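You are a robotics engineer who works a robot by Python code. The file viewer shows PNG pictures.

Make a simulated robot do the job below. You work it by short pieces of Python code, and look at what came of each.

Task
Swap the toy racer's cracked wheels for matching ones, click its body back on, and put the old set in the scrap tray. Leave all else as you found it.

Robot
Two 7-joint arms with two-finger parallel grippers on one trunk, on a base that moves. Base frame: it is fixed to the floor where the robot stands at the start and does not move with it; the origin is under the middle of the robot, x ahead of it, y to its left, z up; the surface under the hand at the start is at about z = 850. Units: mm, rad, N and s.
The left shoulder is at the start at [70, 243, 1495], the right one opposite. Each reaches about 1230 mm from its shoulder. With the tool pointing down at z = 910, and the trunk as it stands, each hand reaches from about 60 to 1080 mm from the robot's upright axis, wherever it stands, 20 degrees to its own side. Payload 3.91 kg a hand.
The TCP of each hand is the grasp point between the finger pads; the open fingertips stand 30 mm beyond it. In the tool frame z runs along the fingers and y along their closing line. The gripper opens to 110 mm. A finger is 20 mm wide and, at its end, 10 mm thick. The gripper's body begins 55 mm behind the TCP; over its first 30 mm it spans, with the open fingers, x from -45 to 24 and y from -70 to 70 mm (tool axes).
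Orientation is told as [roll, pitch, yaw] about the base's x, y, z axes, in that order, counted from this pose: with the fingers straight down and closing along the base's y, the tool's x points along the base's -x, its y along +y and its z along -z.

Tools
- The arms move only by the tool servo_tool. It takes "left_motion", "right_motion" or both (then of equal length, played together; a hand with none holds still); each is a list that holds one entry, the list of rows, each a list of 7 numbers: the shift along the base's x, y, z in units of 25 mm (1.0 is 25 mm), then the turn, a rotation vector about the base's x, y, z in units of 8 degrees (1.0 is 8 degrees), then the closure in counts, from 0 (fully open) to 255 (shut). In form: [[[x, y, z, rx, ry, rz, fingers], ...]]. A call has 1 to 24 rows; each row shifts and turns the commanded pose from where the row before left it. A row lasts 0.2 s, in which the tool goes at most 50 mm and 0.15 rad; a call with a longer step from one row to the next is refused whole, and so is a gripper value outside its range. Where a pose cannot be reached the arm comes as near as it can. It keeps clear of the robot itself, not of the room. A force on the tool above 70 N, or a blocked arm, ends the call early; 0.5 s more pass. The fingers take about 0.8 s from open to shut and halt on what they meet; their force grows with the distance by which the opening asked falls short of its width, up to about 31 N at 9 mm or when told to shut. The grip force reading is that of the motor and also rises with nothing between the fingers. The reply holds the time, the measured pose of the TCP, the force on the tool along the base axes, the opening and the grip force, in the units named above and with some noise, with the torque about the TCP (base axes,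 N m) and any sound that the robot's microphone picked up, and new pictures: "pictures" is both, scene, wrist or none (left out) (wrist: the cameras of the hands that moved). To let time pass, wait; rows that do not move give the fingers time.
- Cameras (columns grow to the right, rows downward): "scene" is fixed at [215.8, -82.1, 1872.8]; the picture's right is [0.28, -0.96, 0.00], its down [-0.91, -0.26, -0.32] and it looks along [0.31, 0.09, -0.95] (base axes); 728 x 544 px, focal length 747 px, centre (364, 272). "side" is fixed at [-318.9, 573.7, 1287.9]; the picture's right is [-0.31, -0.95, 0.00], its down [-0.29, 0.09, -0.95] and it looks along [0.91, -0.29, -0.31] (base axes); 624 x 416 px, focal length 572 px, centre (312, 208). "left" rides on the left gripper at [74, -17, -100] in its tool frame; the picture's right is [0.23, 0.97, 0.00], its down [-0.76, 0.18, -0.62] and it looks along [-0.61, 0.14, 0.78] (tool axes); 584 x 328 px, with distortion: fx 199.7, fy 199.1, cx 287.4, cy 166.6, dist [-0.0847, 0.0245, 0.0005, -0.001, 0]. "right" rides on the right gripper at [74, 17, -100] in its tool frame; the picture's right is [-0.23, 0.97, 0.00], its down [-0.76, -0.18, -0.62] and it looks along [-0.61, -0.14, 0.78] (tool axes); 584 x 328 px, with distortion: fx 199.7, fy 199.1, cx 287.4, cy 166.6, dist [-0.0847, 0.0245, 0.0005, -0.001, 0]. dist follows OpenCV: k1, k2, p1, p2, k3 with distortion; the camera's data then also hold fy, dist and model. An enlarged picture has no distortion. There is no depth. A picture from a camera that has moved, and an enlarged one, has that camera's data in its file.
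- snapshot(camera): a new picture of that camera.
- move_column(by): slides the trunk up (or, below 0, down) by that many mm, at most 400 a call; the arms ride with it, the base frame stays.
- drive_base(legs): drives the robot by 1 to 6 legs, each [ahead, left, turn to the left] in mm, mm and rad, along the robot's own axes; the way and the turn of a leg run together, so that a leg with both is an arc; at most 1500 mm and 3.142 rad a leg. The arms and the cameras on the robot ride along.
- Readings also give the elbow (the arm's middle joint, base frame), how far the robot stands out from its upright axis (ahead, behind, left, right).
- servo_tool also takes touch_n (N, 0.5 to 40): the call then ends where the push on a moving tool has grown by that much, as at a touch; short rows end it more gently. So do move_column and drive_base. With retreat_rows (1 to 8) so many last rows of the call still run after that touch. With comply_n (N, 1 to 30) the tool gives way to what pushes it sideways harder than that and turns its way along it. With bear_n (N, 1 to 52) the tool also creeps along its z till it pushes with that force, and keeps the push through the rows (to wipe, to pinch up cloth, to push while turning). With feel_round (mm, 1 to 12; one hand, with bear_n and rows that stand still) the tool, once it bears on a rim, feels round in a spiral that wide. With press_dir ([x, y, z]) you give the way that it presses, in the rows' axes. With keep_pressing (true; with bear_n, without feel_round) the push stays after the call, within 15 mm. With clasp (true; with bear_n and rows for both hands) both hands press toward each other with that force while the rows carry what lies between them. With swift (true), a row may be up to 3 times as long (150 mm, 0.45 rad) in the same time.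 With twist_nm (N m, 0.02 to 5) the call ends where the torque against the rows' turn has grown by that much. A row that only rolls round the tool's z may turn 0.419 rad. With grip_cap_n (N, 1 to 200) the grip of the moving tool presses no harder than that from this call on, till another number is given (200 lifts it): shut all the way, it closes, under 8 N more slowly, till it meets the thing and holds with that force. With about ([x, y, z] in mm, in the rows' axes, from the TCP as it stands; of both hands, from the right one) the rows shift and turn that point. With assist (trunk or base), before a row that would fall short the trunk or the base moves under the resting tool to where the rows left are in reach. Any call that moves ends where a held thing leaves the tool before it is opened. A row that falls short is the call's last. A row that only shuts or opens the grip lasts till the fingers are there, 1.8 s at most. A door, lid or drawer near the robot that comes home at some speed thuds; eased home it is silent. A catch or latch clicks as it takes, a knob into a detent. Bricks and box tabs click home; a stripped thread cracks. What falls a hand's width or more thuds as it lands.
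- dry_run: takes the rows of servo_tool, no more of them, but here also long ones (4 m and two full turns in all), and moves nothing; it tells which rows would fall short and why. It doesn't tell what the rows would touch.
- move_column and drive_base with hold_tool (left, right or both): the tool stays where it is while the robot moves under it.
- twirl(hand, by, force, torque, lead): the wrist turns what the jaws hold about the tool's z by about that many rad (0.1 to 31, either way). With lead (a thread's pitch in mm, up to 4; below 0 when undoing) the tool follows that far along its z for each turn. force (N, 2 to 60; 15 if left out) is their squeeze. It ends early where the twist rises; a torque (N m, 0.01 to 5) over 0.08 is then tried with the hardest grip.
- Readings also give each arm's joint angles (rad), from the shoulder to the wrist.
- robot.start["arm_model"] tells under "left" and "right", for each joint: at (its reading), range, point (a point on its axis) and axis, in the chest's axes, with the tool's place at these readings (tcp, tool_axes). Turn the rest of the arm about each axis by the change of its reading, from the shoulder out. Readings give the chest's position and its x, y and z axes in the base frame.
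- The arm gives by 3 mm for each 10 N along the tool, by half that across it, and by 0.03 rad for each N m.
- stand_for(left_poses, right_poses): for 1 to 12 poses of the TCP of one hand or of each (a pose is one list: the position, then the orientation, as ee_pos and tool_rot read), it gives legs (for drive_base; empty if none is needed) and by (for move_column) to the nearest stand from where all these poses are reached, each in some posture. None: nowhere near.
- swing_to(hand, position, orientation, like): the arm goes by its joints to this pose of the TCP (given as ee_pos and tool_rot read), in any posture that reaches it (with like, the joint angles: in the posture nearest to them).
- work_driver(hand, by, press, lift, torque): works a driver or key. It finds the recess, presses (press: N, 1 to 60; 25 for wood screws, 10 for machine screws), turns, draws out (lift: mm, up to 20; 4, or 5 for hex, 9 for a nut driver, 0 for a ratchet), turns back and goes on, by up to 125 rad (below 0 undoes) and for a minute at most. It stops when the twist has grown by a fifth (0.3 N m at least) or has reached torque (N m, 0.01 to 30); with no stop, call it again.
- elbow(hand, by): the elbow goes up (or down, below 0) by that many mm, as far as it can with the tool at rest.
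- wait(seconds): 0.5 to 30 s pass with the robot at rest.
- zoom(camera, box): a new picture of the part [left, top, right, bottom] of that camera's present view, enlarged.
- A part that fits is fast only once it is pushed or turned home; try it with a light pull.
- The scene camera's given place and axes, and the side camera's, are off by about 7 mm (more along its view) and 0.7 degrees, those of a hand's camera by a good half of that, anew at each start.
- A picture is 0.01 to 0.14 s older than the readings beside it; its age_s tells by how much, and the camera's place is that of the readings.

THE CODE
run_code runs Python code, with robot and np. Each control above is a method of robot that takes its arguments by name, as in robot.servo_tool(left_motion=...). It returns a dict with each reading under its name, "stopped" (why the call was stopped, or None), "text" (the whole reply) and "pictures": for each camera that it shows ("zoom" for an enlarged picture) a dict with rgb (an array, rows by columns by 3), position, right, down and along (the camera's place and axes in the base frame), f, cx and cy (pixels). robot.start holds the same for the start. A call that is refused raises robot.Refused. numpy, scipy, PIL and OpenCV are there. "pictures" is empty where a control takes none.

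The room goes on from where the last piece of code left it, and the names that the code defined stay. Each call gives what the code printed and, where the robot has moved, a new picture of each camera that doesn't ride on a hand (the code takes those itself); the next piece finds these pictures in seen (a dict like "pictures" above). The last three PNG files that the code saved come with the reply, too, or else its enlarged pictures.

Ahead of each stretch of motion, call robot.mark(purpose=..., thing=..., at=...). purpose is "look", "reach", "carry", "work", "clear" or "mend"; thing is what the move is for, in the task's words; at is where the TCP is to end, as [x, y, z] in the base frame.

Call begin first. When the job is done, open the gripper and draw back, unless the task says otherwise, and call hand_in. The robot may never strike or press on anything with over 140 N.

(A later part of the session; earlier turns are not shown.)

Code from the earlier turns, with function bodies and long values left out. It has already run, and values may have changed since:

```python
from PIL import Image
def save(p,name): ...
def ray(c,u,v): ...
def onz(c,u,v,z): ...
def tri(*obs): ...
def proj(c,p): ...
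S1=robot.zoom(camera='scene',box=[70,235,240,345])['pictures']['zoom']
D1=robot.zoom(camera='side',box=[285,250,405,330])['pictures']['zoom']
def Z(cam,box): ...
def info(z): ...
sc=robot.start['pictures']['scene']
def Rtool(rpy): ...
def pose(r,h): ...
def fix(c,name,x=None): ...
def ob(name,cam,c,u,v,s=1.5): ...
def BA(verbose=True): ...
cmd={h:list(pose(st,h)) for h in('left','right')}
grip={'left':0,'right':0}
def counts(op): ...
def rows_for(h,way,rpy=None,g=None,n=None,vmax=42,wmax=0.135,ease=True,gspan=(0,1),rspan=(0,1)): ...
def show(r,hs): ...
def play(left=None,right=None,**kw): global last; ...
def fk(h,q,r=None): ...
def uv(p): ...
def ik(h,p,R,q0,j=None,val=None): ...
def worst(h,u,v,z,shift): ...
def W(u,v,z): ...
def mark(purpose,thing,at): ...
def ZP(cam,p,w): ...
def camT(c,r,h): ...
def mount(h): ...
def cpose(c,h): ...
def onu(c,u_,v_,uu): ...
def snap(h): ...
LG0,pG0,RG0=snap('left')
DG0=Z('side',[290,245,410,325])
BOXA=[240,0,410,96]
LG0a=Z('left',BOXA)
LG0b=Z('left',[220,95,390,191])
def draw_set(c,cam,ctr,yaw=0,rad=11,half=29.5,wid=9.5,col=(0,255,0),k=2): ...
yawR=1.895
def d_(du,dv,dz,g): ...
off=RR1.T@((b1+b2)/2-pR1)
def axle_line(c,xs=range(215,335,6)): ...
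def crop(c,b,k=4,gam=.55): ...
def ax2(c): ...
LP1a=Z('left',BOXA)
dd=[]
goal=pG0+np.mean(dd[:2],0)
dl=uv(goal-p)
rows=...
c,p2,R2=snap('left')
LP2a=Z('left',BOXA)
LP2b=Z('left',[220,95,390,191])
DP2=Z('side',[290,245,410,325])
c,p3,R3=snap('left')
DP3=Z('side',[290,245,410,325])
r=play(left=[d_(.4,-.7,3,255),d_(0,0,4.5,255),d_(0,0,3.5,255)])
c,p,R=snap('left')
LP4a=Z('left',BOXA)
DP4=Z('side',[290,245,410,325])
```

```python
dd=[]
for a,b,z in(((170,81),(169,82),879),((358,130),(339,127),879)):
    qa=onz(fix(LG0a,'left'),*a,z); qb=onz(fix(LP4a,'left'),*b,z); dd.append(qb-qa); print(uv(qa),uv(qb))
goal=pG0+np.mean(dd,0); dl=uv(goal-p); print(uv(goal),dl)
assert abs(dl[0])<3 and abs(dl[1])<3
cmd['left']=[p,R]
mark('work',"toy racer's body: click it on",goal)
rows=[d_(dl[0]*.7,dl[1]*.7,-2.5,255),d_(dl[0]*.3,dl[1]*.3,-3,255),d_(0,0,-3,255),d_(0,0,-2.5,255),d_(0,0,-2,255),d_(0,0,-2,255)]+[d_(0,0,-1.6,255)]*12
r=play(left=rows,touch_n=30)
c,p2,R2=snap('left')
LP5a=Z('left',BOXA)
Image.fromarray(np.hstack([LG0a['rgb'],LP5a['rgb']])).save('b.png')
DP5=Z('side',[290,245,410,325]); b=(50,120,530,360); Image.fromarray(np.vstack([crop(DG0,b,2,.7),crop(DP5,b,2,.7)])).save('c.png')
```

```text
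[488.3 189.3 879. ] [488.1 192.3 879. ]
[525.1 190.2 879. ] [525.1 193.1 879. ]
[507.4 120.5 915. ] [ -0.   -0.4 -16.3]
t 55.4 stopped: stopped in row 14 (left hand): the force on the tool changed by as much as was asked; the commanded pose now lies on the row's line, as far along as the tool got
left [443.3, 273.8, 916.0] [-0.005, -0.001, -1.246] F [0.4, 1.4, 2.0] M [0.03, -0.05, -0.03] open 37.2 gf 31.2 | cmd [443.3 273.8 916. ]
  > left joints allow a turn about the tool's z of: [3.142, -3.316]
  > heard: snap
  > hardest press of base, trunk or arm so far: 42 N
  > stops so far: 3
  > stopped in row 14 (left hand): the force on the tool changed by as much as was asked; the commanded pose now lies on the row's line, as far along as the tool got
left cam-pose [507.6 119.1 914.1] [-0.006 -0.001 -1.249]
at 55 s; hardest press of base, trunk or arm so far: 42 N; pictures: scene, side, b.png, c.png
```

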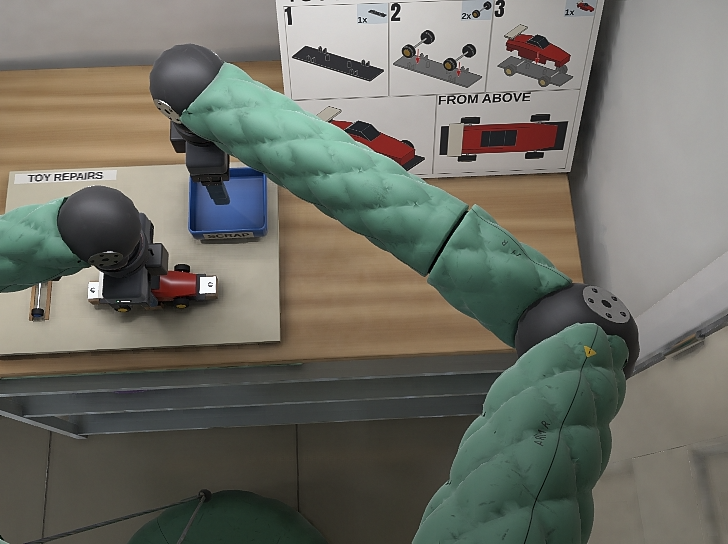

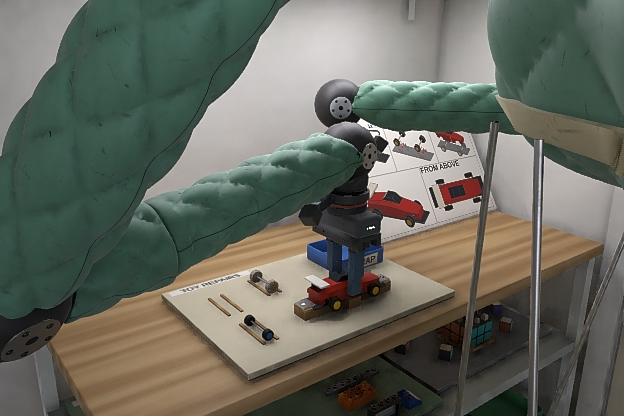

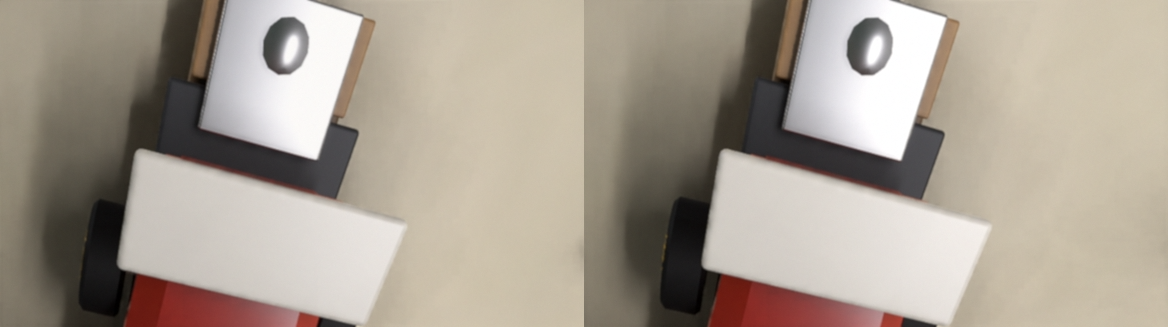

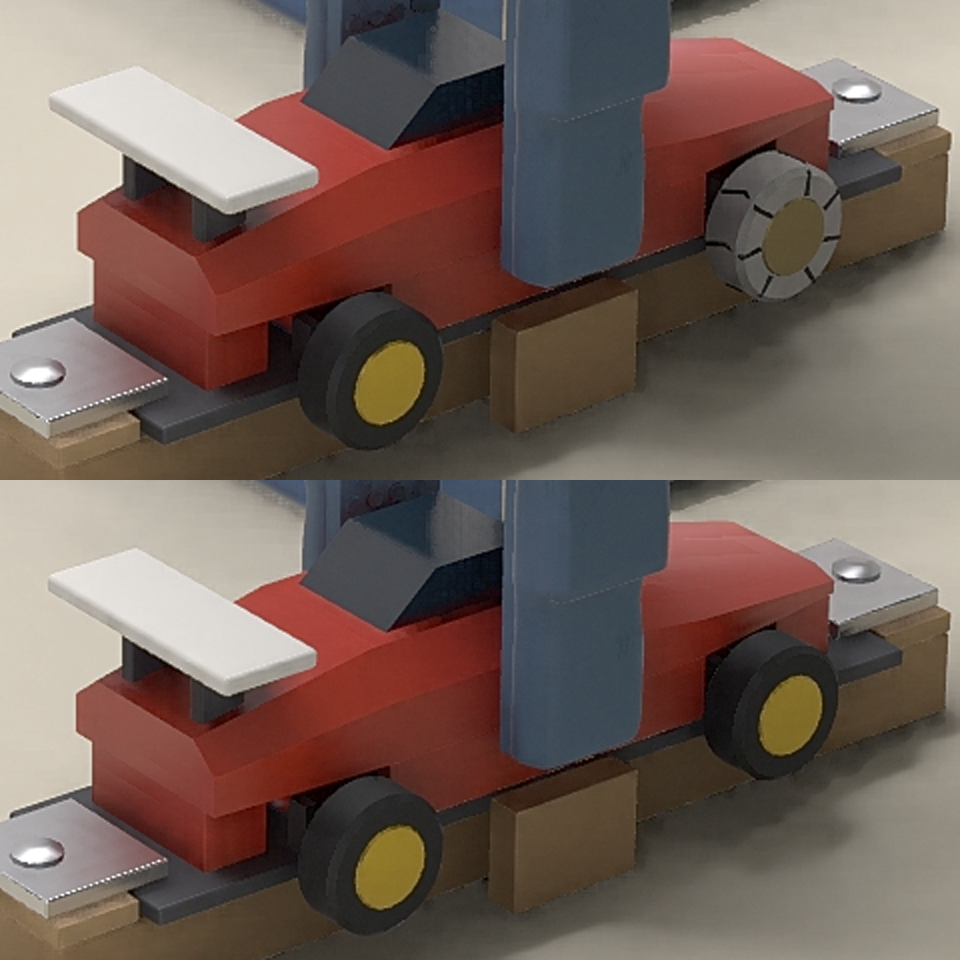

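```python
mark('work',"toy racer's body: light pull to check",p2)
r=play(left=[d_(0,0,.6,255),d_(0,0,.5,255),d_(0,0,.4,255)]+[d_(0,0,0,255)]*3); print(r.get('left_mean force'))
c,p3,R3=snap('left')
DP6=Z('side',[290,245,410,325]); b=(50,120,530,360); Image.fromarray(np.vstack([crop(DP5,b,2,.7),crop(DP6,b,2,.7)])).save('c.png')
```

```text
t 56.7 stopped: None
left [443.3, 273.7, 916.3] [-0.005, 0.001, -1.246] F [-0.5, 0.2, -1.1] M [0.06, 0.03, -0.01] open 37.2 gf 31.2 | cmd [443.3 273.8 917.5]
  > left joints allow a turn about the tool's z of: [3.142, -3.316]
  > hardest press of base, trunk or arm so far: 42 N
  > stops so far: 3
[-0.72, 1.2, -1.85]
left cam-pose [507.5 119.  914.3] [-0.005  0.001 -1.248]
at 57 s; hardest press of base, trunk or arm so far: 42 N; pictures: scene, side, c.png
```

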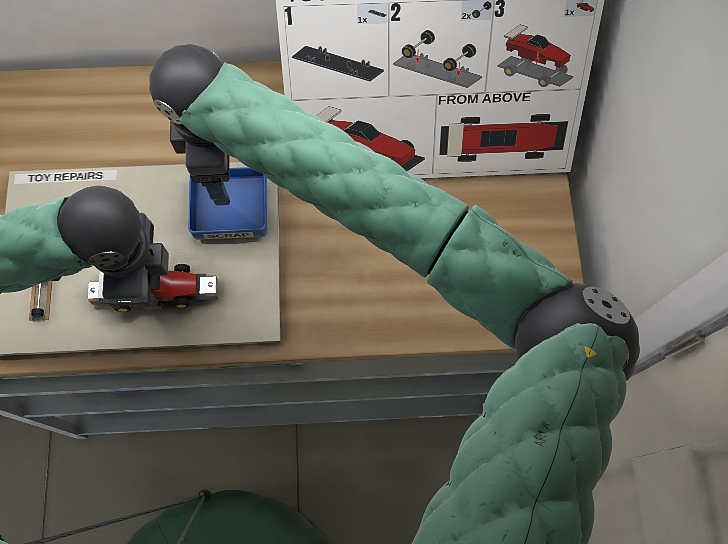

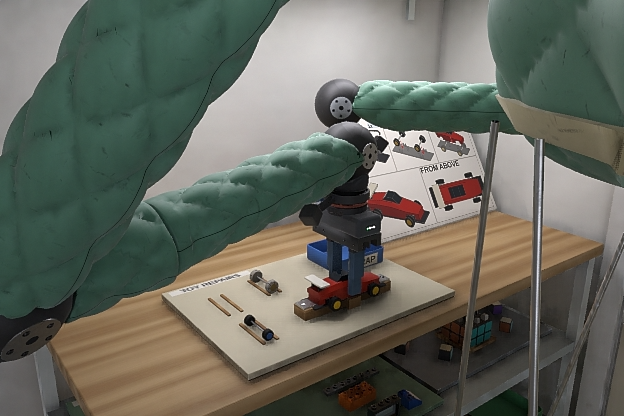

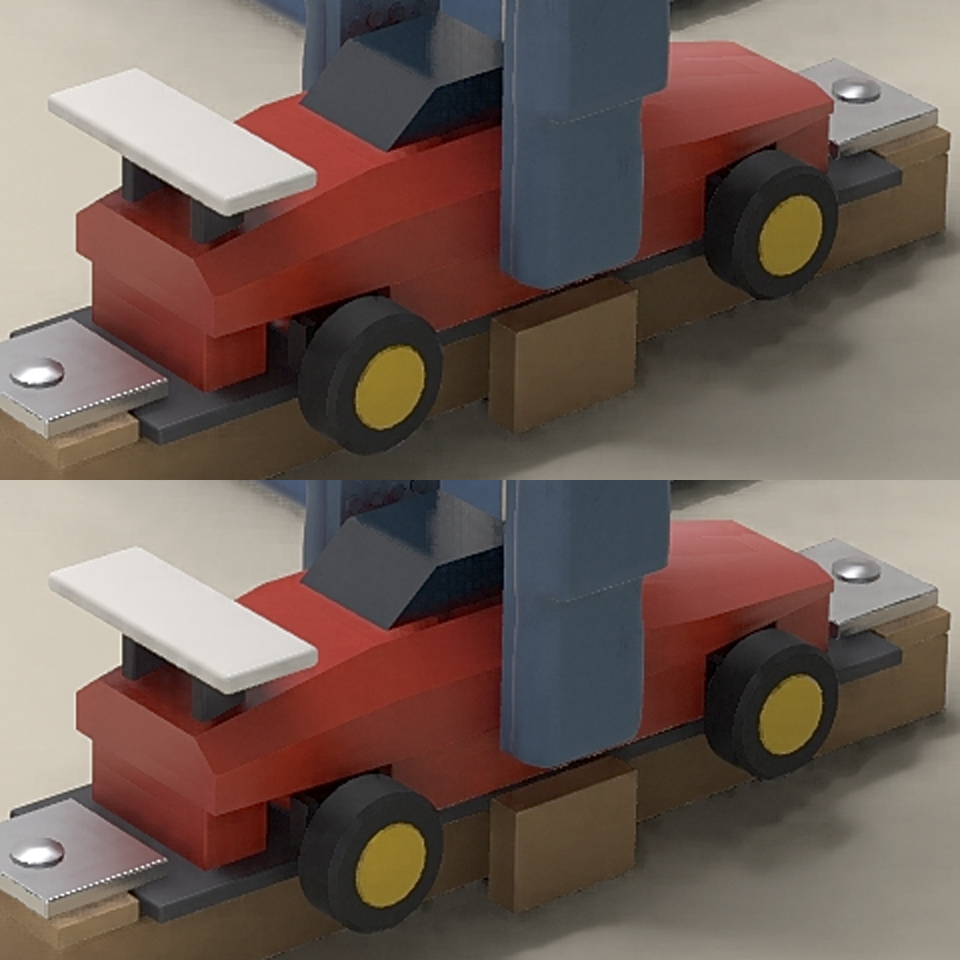

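```python
DC=Z('side',[185,245,305,325]); print(uv(onu(fix(DC,'side'),460,218,596)))
cmd['left']=[p3+[0,0,1],R3]
mark('clear',"toy racer's body",W(500,450,1010))
g=counts(72); grip['left']=g
r=play(left=[d_(0,0,-.7,255),[0,0,0,0,0,0,g],d_(0,0,6,g),d_(0,0,14,g),d_(0,0,20,g)])
assert not r['stopped'] and 'pop' not in r['text']
c,p,R=snap('right'); cmd['right']=[(p+np.array(r['right_ee_pos']))/2,Rtool([0,0,yawR])]
n=14
rl=rows_for('left',[W(507,150,995),W(500,450,1010)],n=n-3)+[[0,0,0,0,0,0,g]]*3
rr=rows_for('right',[W(628,170,952),W(625,197,940),W(625,197,908)],n=n)
mark('reach','old wheel set',W(625,197,899))
r=play(left=rl,right=rr); print(uv(r['left_elbow']),uv(r['right_elbow']))
c,p,R=snap('right')
RC=Z('right',[200,95,380,196]); save(RC,'b.png')
DC=Z('side',[225,225,405,345]); save(DC,'c.png')
```

```text
[596.  195.9 872.9]
t 58.4 stopped: None
left [441.8, 274.9, 957.4] [-0.005, -0.001, -1.246] F [-0.8, -0.7, -0.1] M [0.02, 0.01, 0.02] open 72.3 gf 0.1 | cmd [444.3 272.7 954.6]
  > left joints allow a turn about the tool's z of: [3.142, -3.665]
  > hardest press of base, trunk or arm so far: 42 N
  > stops so far: 3
right cam-pose [654.4  17.5 959.4] [-0.003 -0.001  1.899]
t 61.5 stopped: None
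left [331.9, 586.0, 1010.8] [-0.007, 0.0, -1.249] F [0.1, 0.0, 0.6] M [-0.02, 0.01, -0.02] open 72.3 gf 0.0 | cmd [ 333.   584.5 1010. ]
right [532.4, 382.7, 909.4] [-0.002, 0.0, 1.9] F [0.2, -1.1, -0.6] M [-0.01, 0.01, -0.01] open 78.1 gf 0.1 | cmd [531.3 383.7 908. ]
  > left joints allow a turn about the tool's z of: [2.618, -3.316]
  > right joints allow a turn about the tool's z of: [2.618, -2.793]
  > hardest press of base, trunk or arm so far: 42 N
  > stops so far: 3
[ 334.5  855.  1452.2] [ 359.5 -233.5 1120.9]
right cam-pose [623.9 197.8 909.6] [-0.     0.     1.899]
at 62 s; hardest press of base, trunk or arm so far: 42 N; pictures: scene, side, b.png, c.png
```

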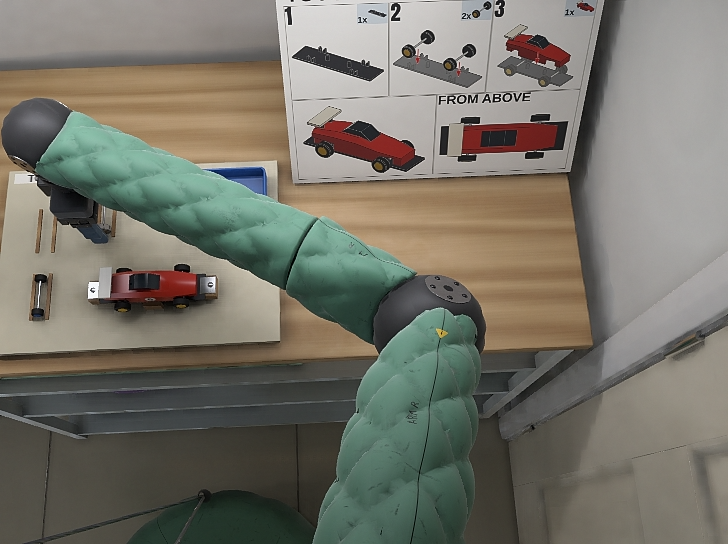

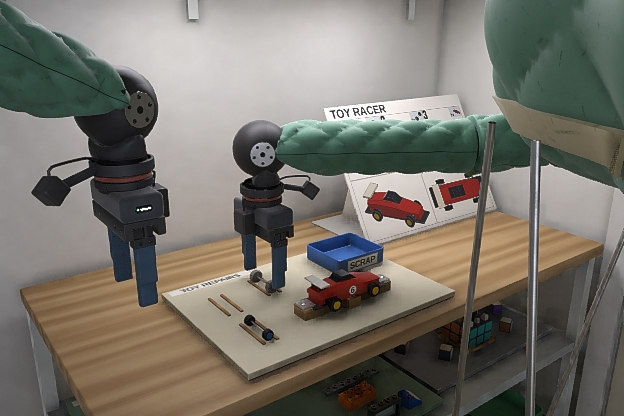

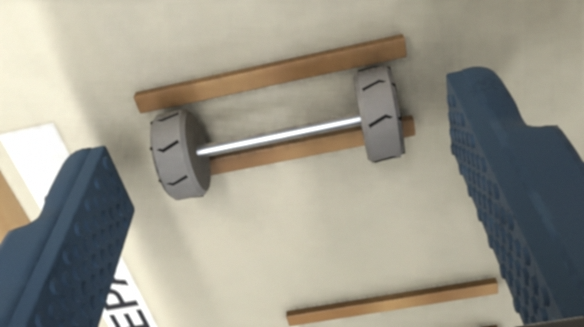

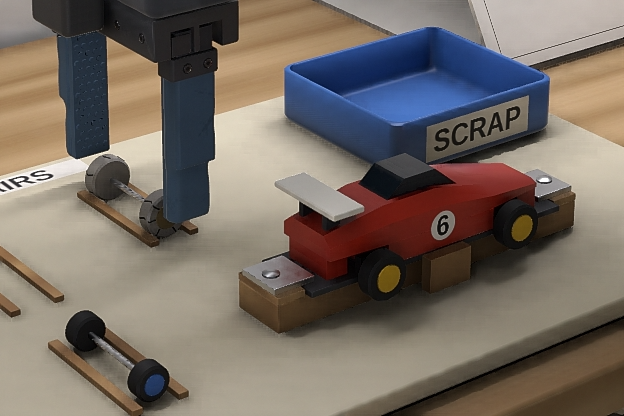

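```python
scf=fix(sc,'scene'); Df=fix(DC,'side')
T=[tri((scf,*a),(Df,*b)) for a,b in(((191,170),(287,66)),((265,168),(434,27)),((266,229),(548,76)),((189,232),(392,124)))]
for t in T: print(uv(t[0]),t[1])
tc=np.mean([t[0] for t in T],0); print(uv(tc))
assert np.linalg.norm((tc-W(635,17,885)))<8
Rf=fix(RC,'right'); a1=onz(Rf,198,152,874); a2=onz(Rf,360,120,874); tgt=(a1+a2)/2-Rtool([0,0,yawR])@off+[0,0,.7]; print(uv(tgt))
assert np.linalg.norm(tgt-W(625,197.5,899))<4
cmd['right']=[p,Rtool([0,0,yawR])]
rows=rows_for('right',[tgt],g=counts(70),n=2)+[[0,0,0,0,0,0,255]]
r=play(right=rows)
assert 55<r['right_opening']<59
tu,tv,_=uv(tc)
mark('carry','old wheel set: into the scrap tray',W(tu,tv,900))
rows=rows_for('right',[W(625,195,950),W(tu,tv+5,955),W(tu,tv,912)],[0,0,yawR-np.radians(45)],vmax=34,rspan=(.12,.85))
print(len(rows),robot.dry_run(right_motion=[rows])['text'])
r=play(right=rows); print(uv(r['right_elbow']))
c,p,R=snap('right'); save(c,'a.png')
save(Z('side',[285,205,420,295]),'c.png')
```

```text
[677.7  68.7 892.4] [0.6, 0.6]
[678.9 -36.6 890.7] [1.0, 1.0]
[584.1 -37.2 891.9] [1.9, 1.9]
[583.4  70.1 891.8] [1.1, 1.1]
[631.   16.3 891.7]
[624.9 197.3 899.2]
t 63.3 stopped: None
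right [533.0, 382.1, 898.0] [0.005, -0.005, 1.903] F [0.1, 0.1, 1.5] M [0.01, 0.08, -0.02] open 57.3 gf 31.5 | cmd [531.1 383.9 899.2]
  > right joints allow a turn about the tool's z of: [2.618, -2.793]
  > hardest press of base, trunk or arm so far: 42 N
  > stops so far: 3
11 every row is in reach
t 65.9 stopped: None
right [596.3, 213.0, 909.8] [-0.005, -0.002, 1.113] F [0.4, 0.8, 0.0] M [-0.02, 0.0, 0.01] open 57.3 gf 30.9 | cmd [593.8 214.  912. ]
  > right joints allow a turn about the tool's z of: [3.142, -3.316]
  > hardest press of base, trunk or arm so far: 42 N
  > stops so far: 3
[ 276.5 -344.1 1096.2]
right cam-pose [632.2  15.3 910.3] [-0.004 -0.002  1.112]
at 66 s; hardest press of base, trunk or arm so far: 42 N; pictures: scene, side, a.png, c.png
```

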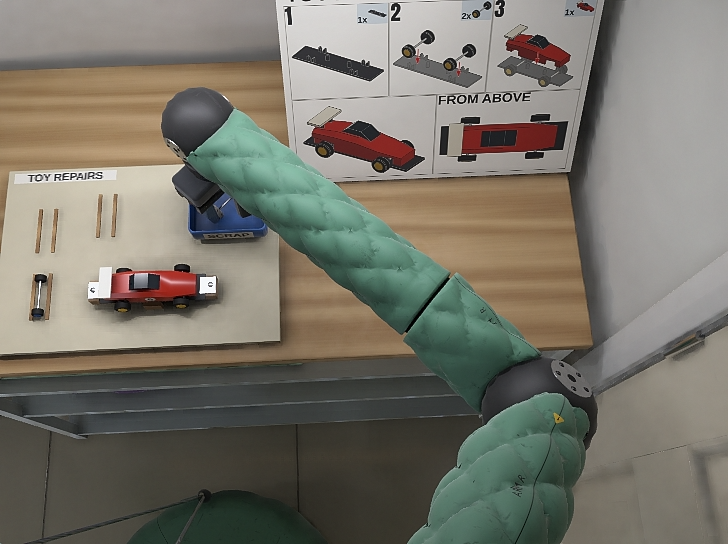

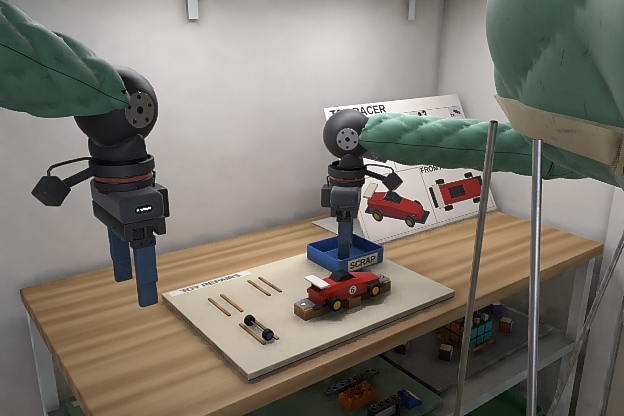

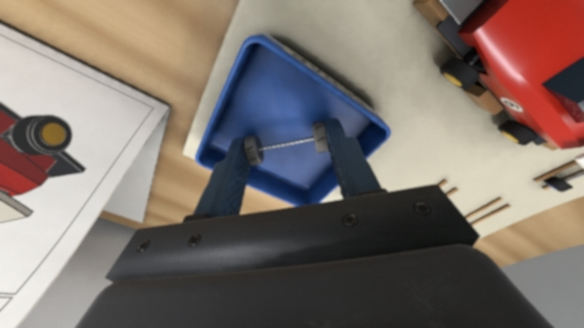

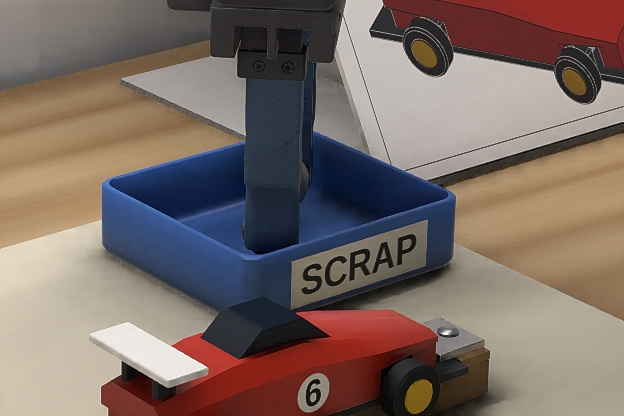

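```python
r=play(right=[d_(-.5,.5,-2.5,255),d_(0,0,-2.5,255),d_(0,0,-2,255)]+[d_(0,0,-1.3,255)]*7,touch_n=2.5)
c,p,R=snap('right')
assert r['stopped'] and p[2]<905
cmd['right']=[p,R]
mark('clear','old wheel set',p+W(0,15,100))
g=counts(68); grip['right']=g
rows=[[0,0,0,0,0,0,g]]+rows_for('right',[p+[0,0,60],p+W(0,15,100)],g=counts(100),gspan=(.6,1),vmax=22)
print(worst('right',632,31,1000,0))
r=play(right=rows); print(uv(r['right_elbow']))
c,p,R=snap('right'); save(c,'a.png')
save(Z('scene',[10,150,290,350]),'b.png')
save(Z('side',[275,222,425,322]),'c.png')
```

```text
t 67.6 stopped: stopped in row 6 (right hand): the force on the tool changed by as much as was asked; the commanded pose now lies on the row's line, as far along as the tool got
right [595.9, 212.4, 904.1] [-0.004, -0.002, 1.114] F [0.3, 0.8, -0.5] M [0.01, -0.01, 0.01] open 57.3 gf 30.4 | cmd [595.9 212.4 904.1]
  > right joints allow a turn about the tool's z of: [3.142, -3.316]
  > hardest press of base, trunk or arm so far: 42 N
  > stops so far: 3
  > stopped in row 6 (right hand): the force on the tool changed by as much as was asked; the commanded pose now lies on the row's line, as far along as the tool got
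right cam-pose [633.8  16.  903.2] [-0.004 -0.002  1.115]
[ 406.3 -403.3 1300.3]
t 69.7 stopped: None
right [589.5, 226.1, 1001.2] [-0.007, -0.001, 1.113] F [0.5, 0.8, -0.5] M [0.03, 0.01, -0.01] open 100.3 gf 0.0 | cmd [ 591.8  228.9 1003.2]
  > right joints allow a turn about the tool's z of: [3.142, -3.316]
  > hardest press of base, trunk or arm so far: 42 N
  > stops so far: 3
[ 298.8 -346.9 1113.3]
right cam-pose [ 629.2   31.  1001.8] [-0.004 -0.003  1.113]
at 70 s; hardest press of base, trunk or arm so far: 42 N; pictures: scene, side, a.png, b.png, c.png
```

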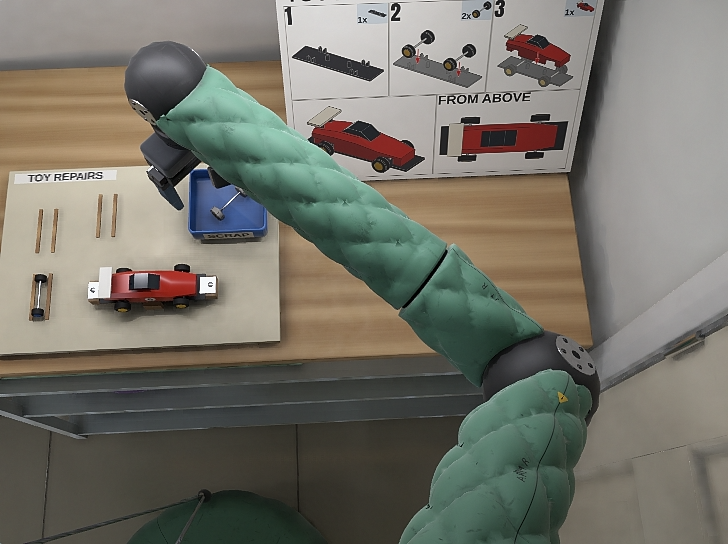

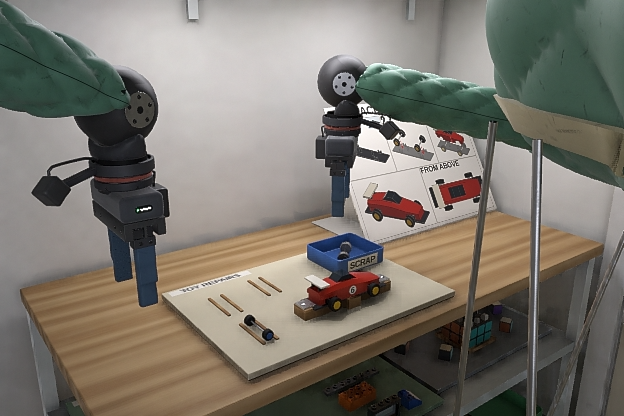

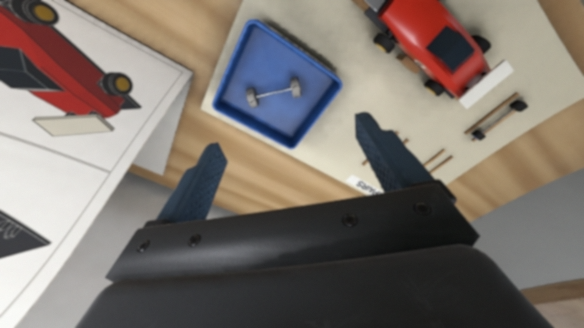

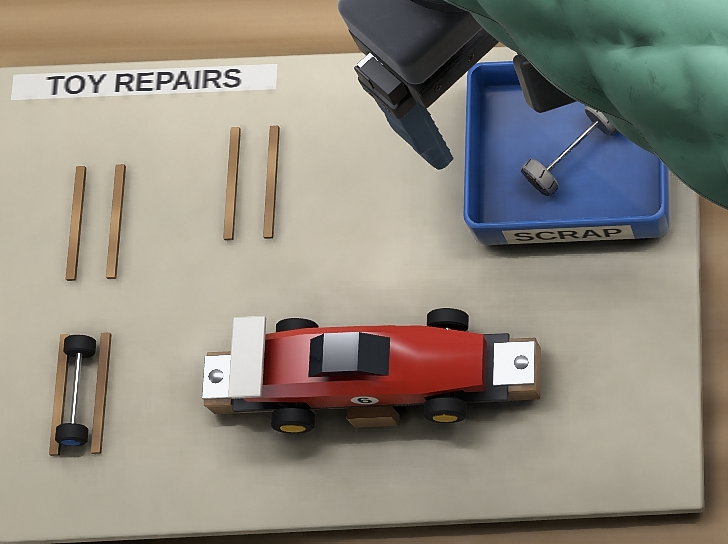

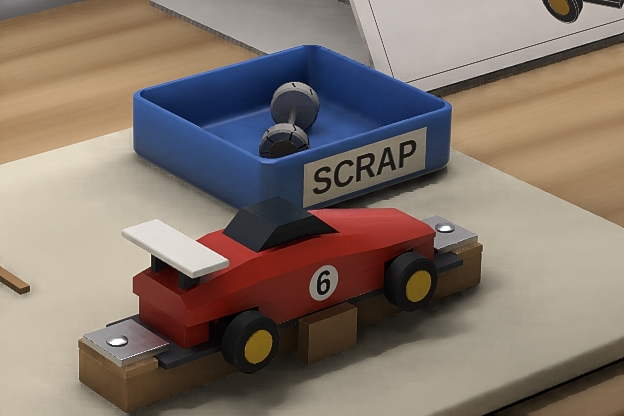

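```python
DE=Z('side',[285,250,405,330]); SE=Z('scene',[70,235,240,345])
Image.fromarray(np.hstack([D1['rgb'],DE['rgb']])).save('a.png')
Image.fromarray(np.vstack([S1['rgb'][140:400],SE['rgb'][140:400]])).save('b.png')
```

```text
at 70 s; hardest press of base, trunk or arm so far: 42 N; pictures: a.png, b.png
```

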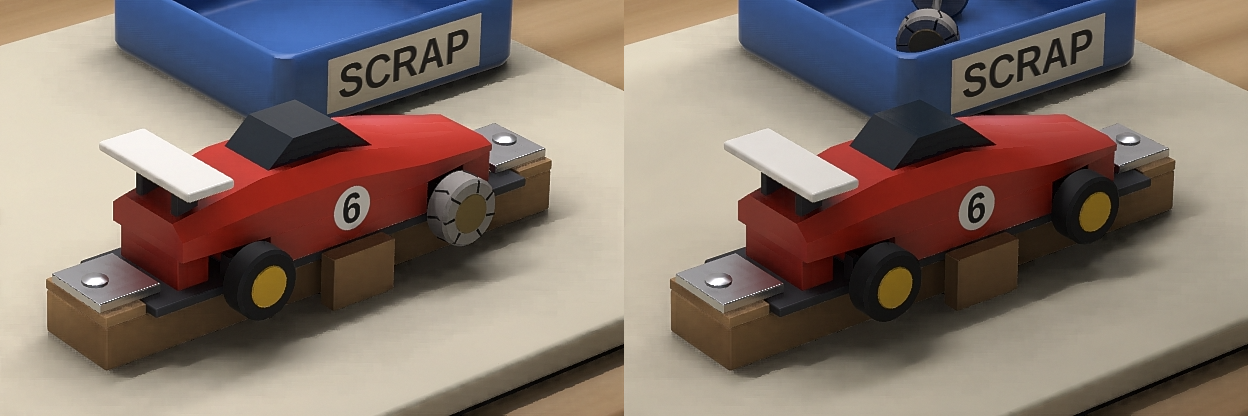

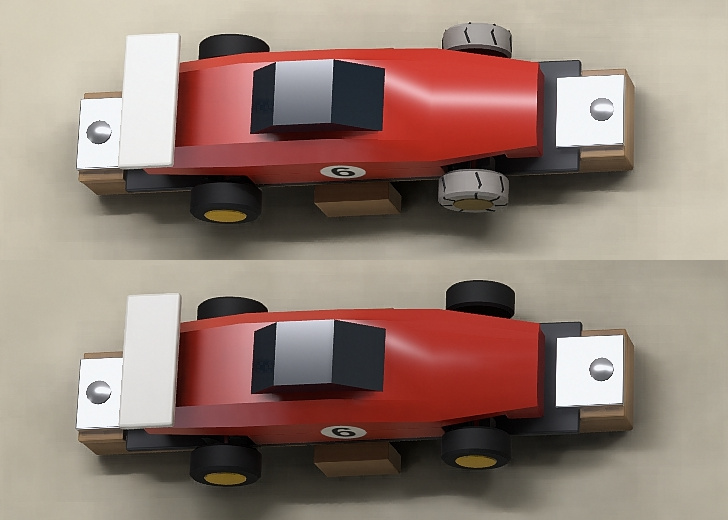

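Request:
hand_in()

```text
Handed in.
```

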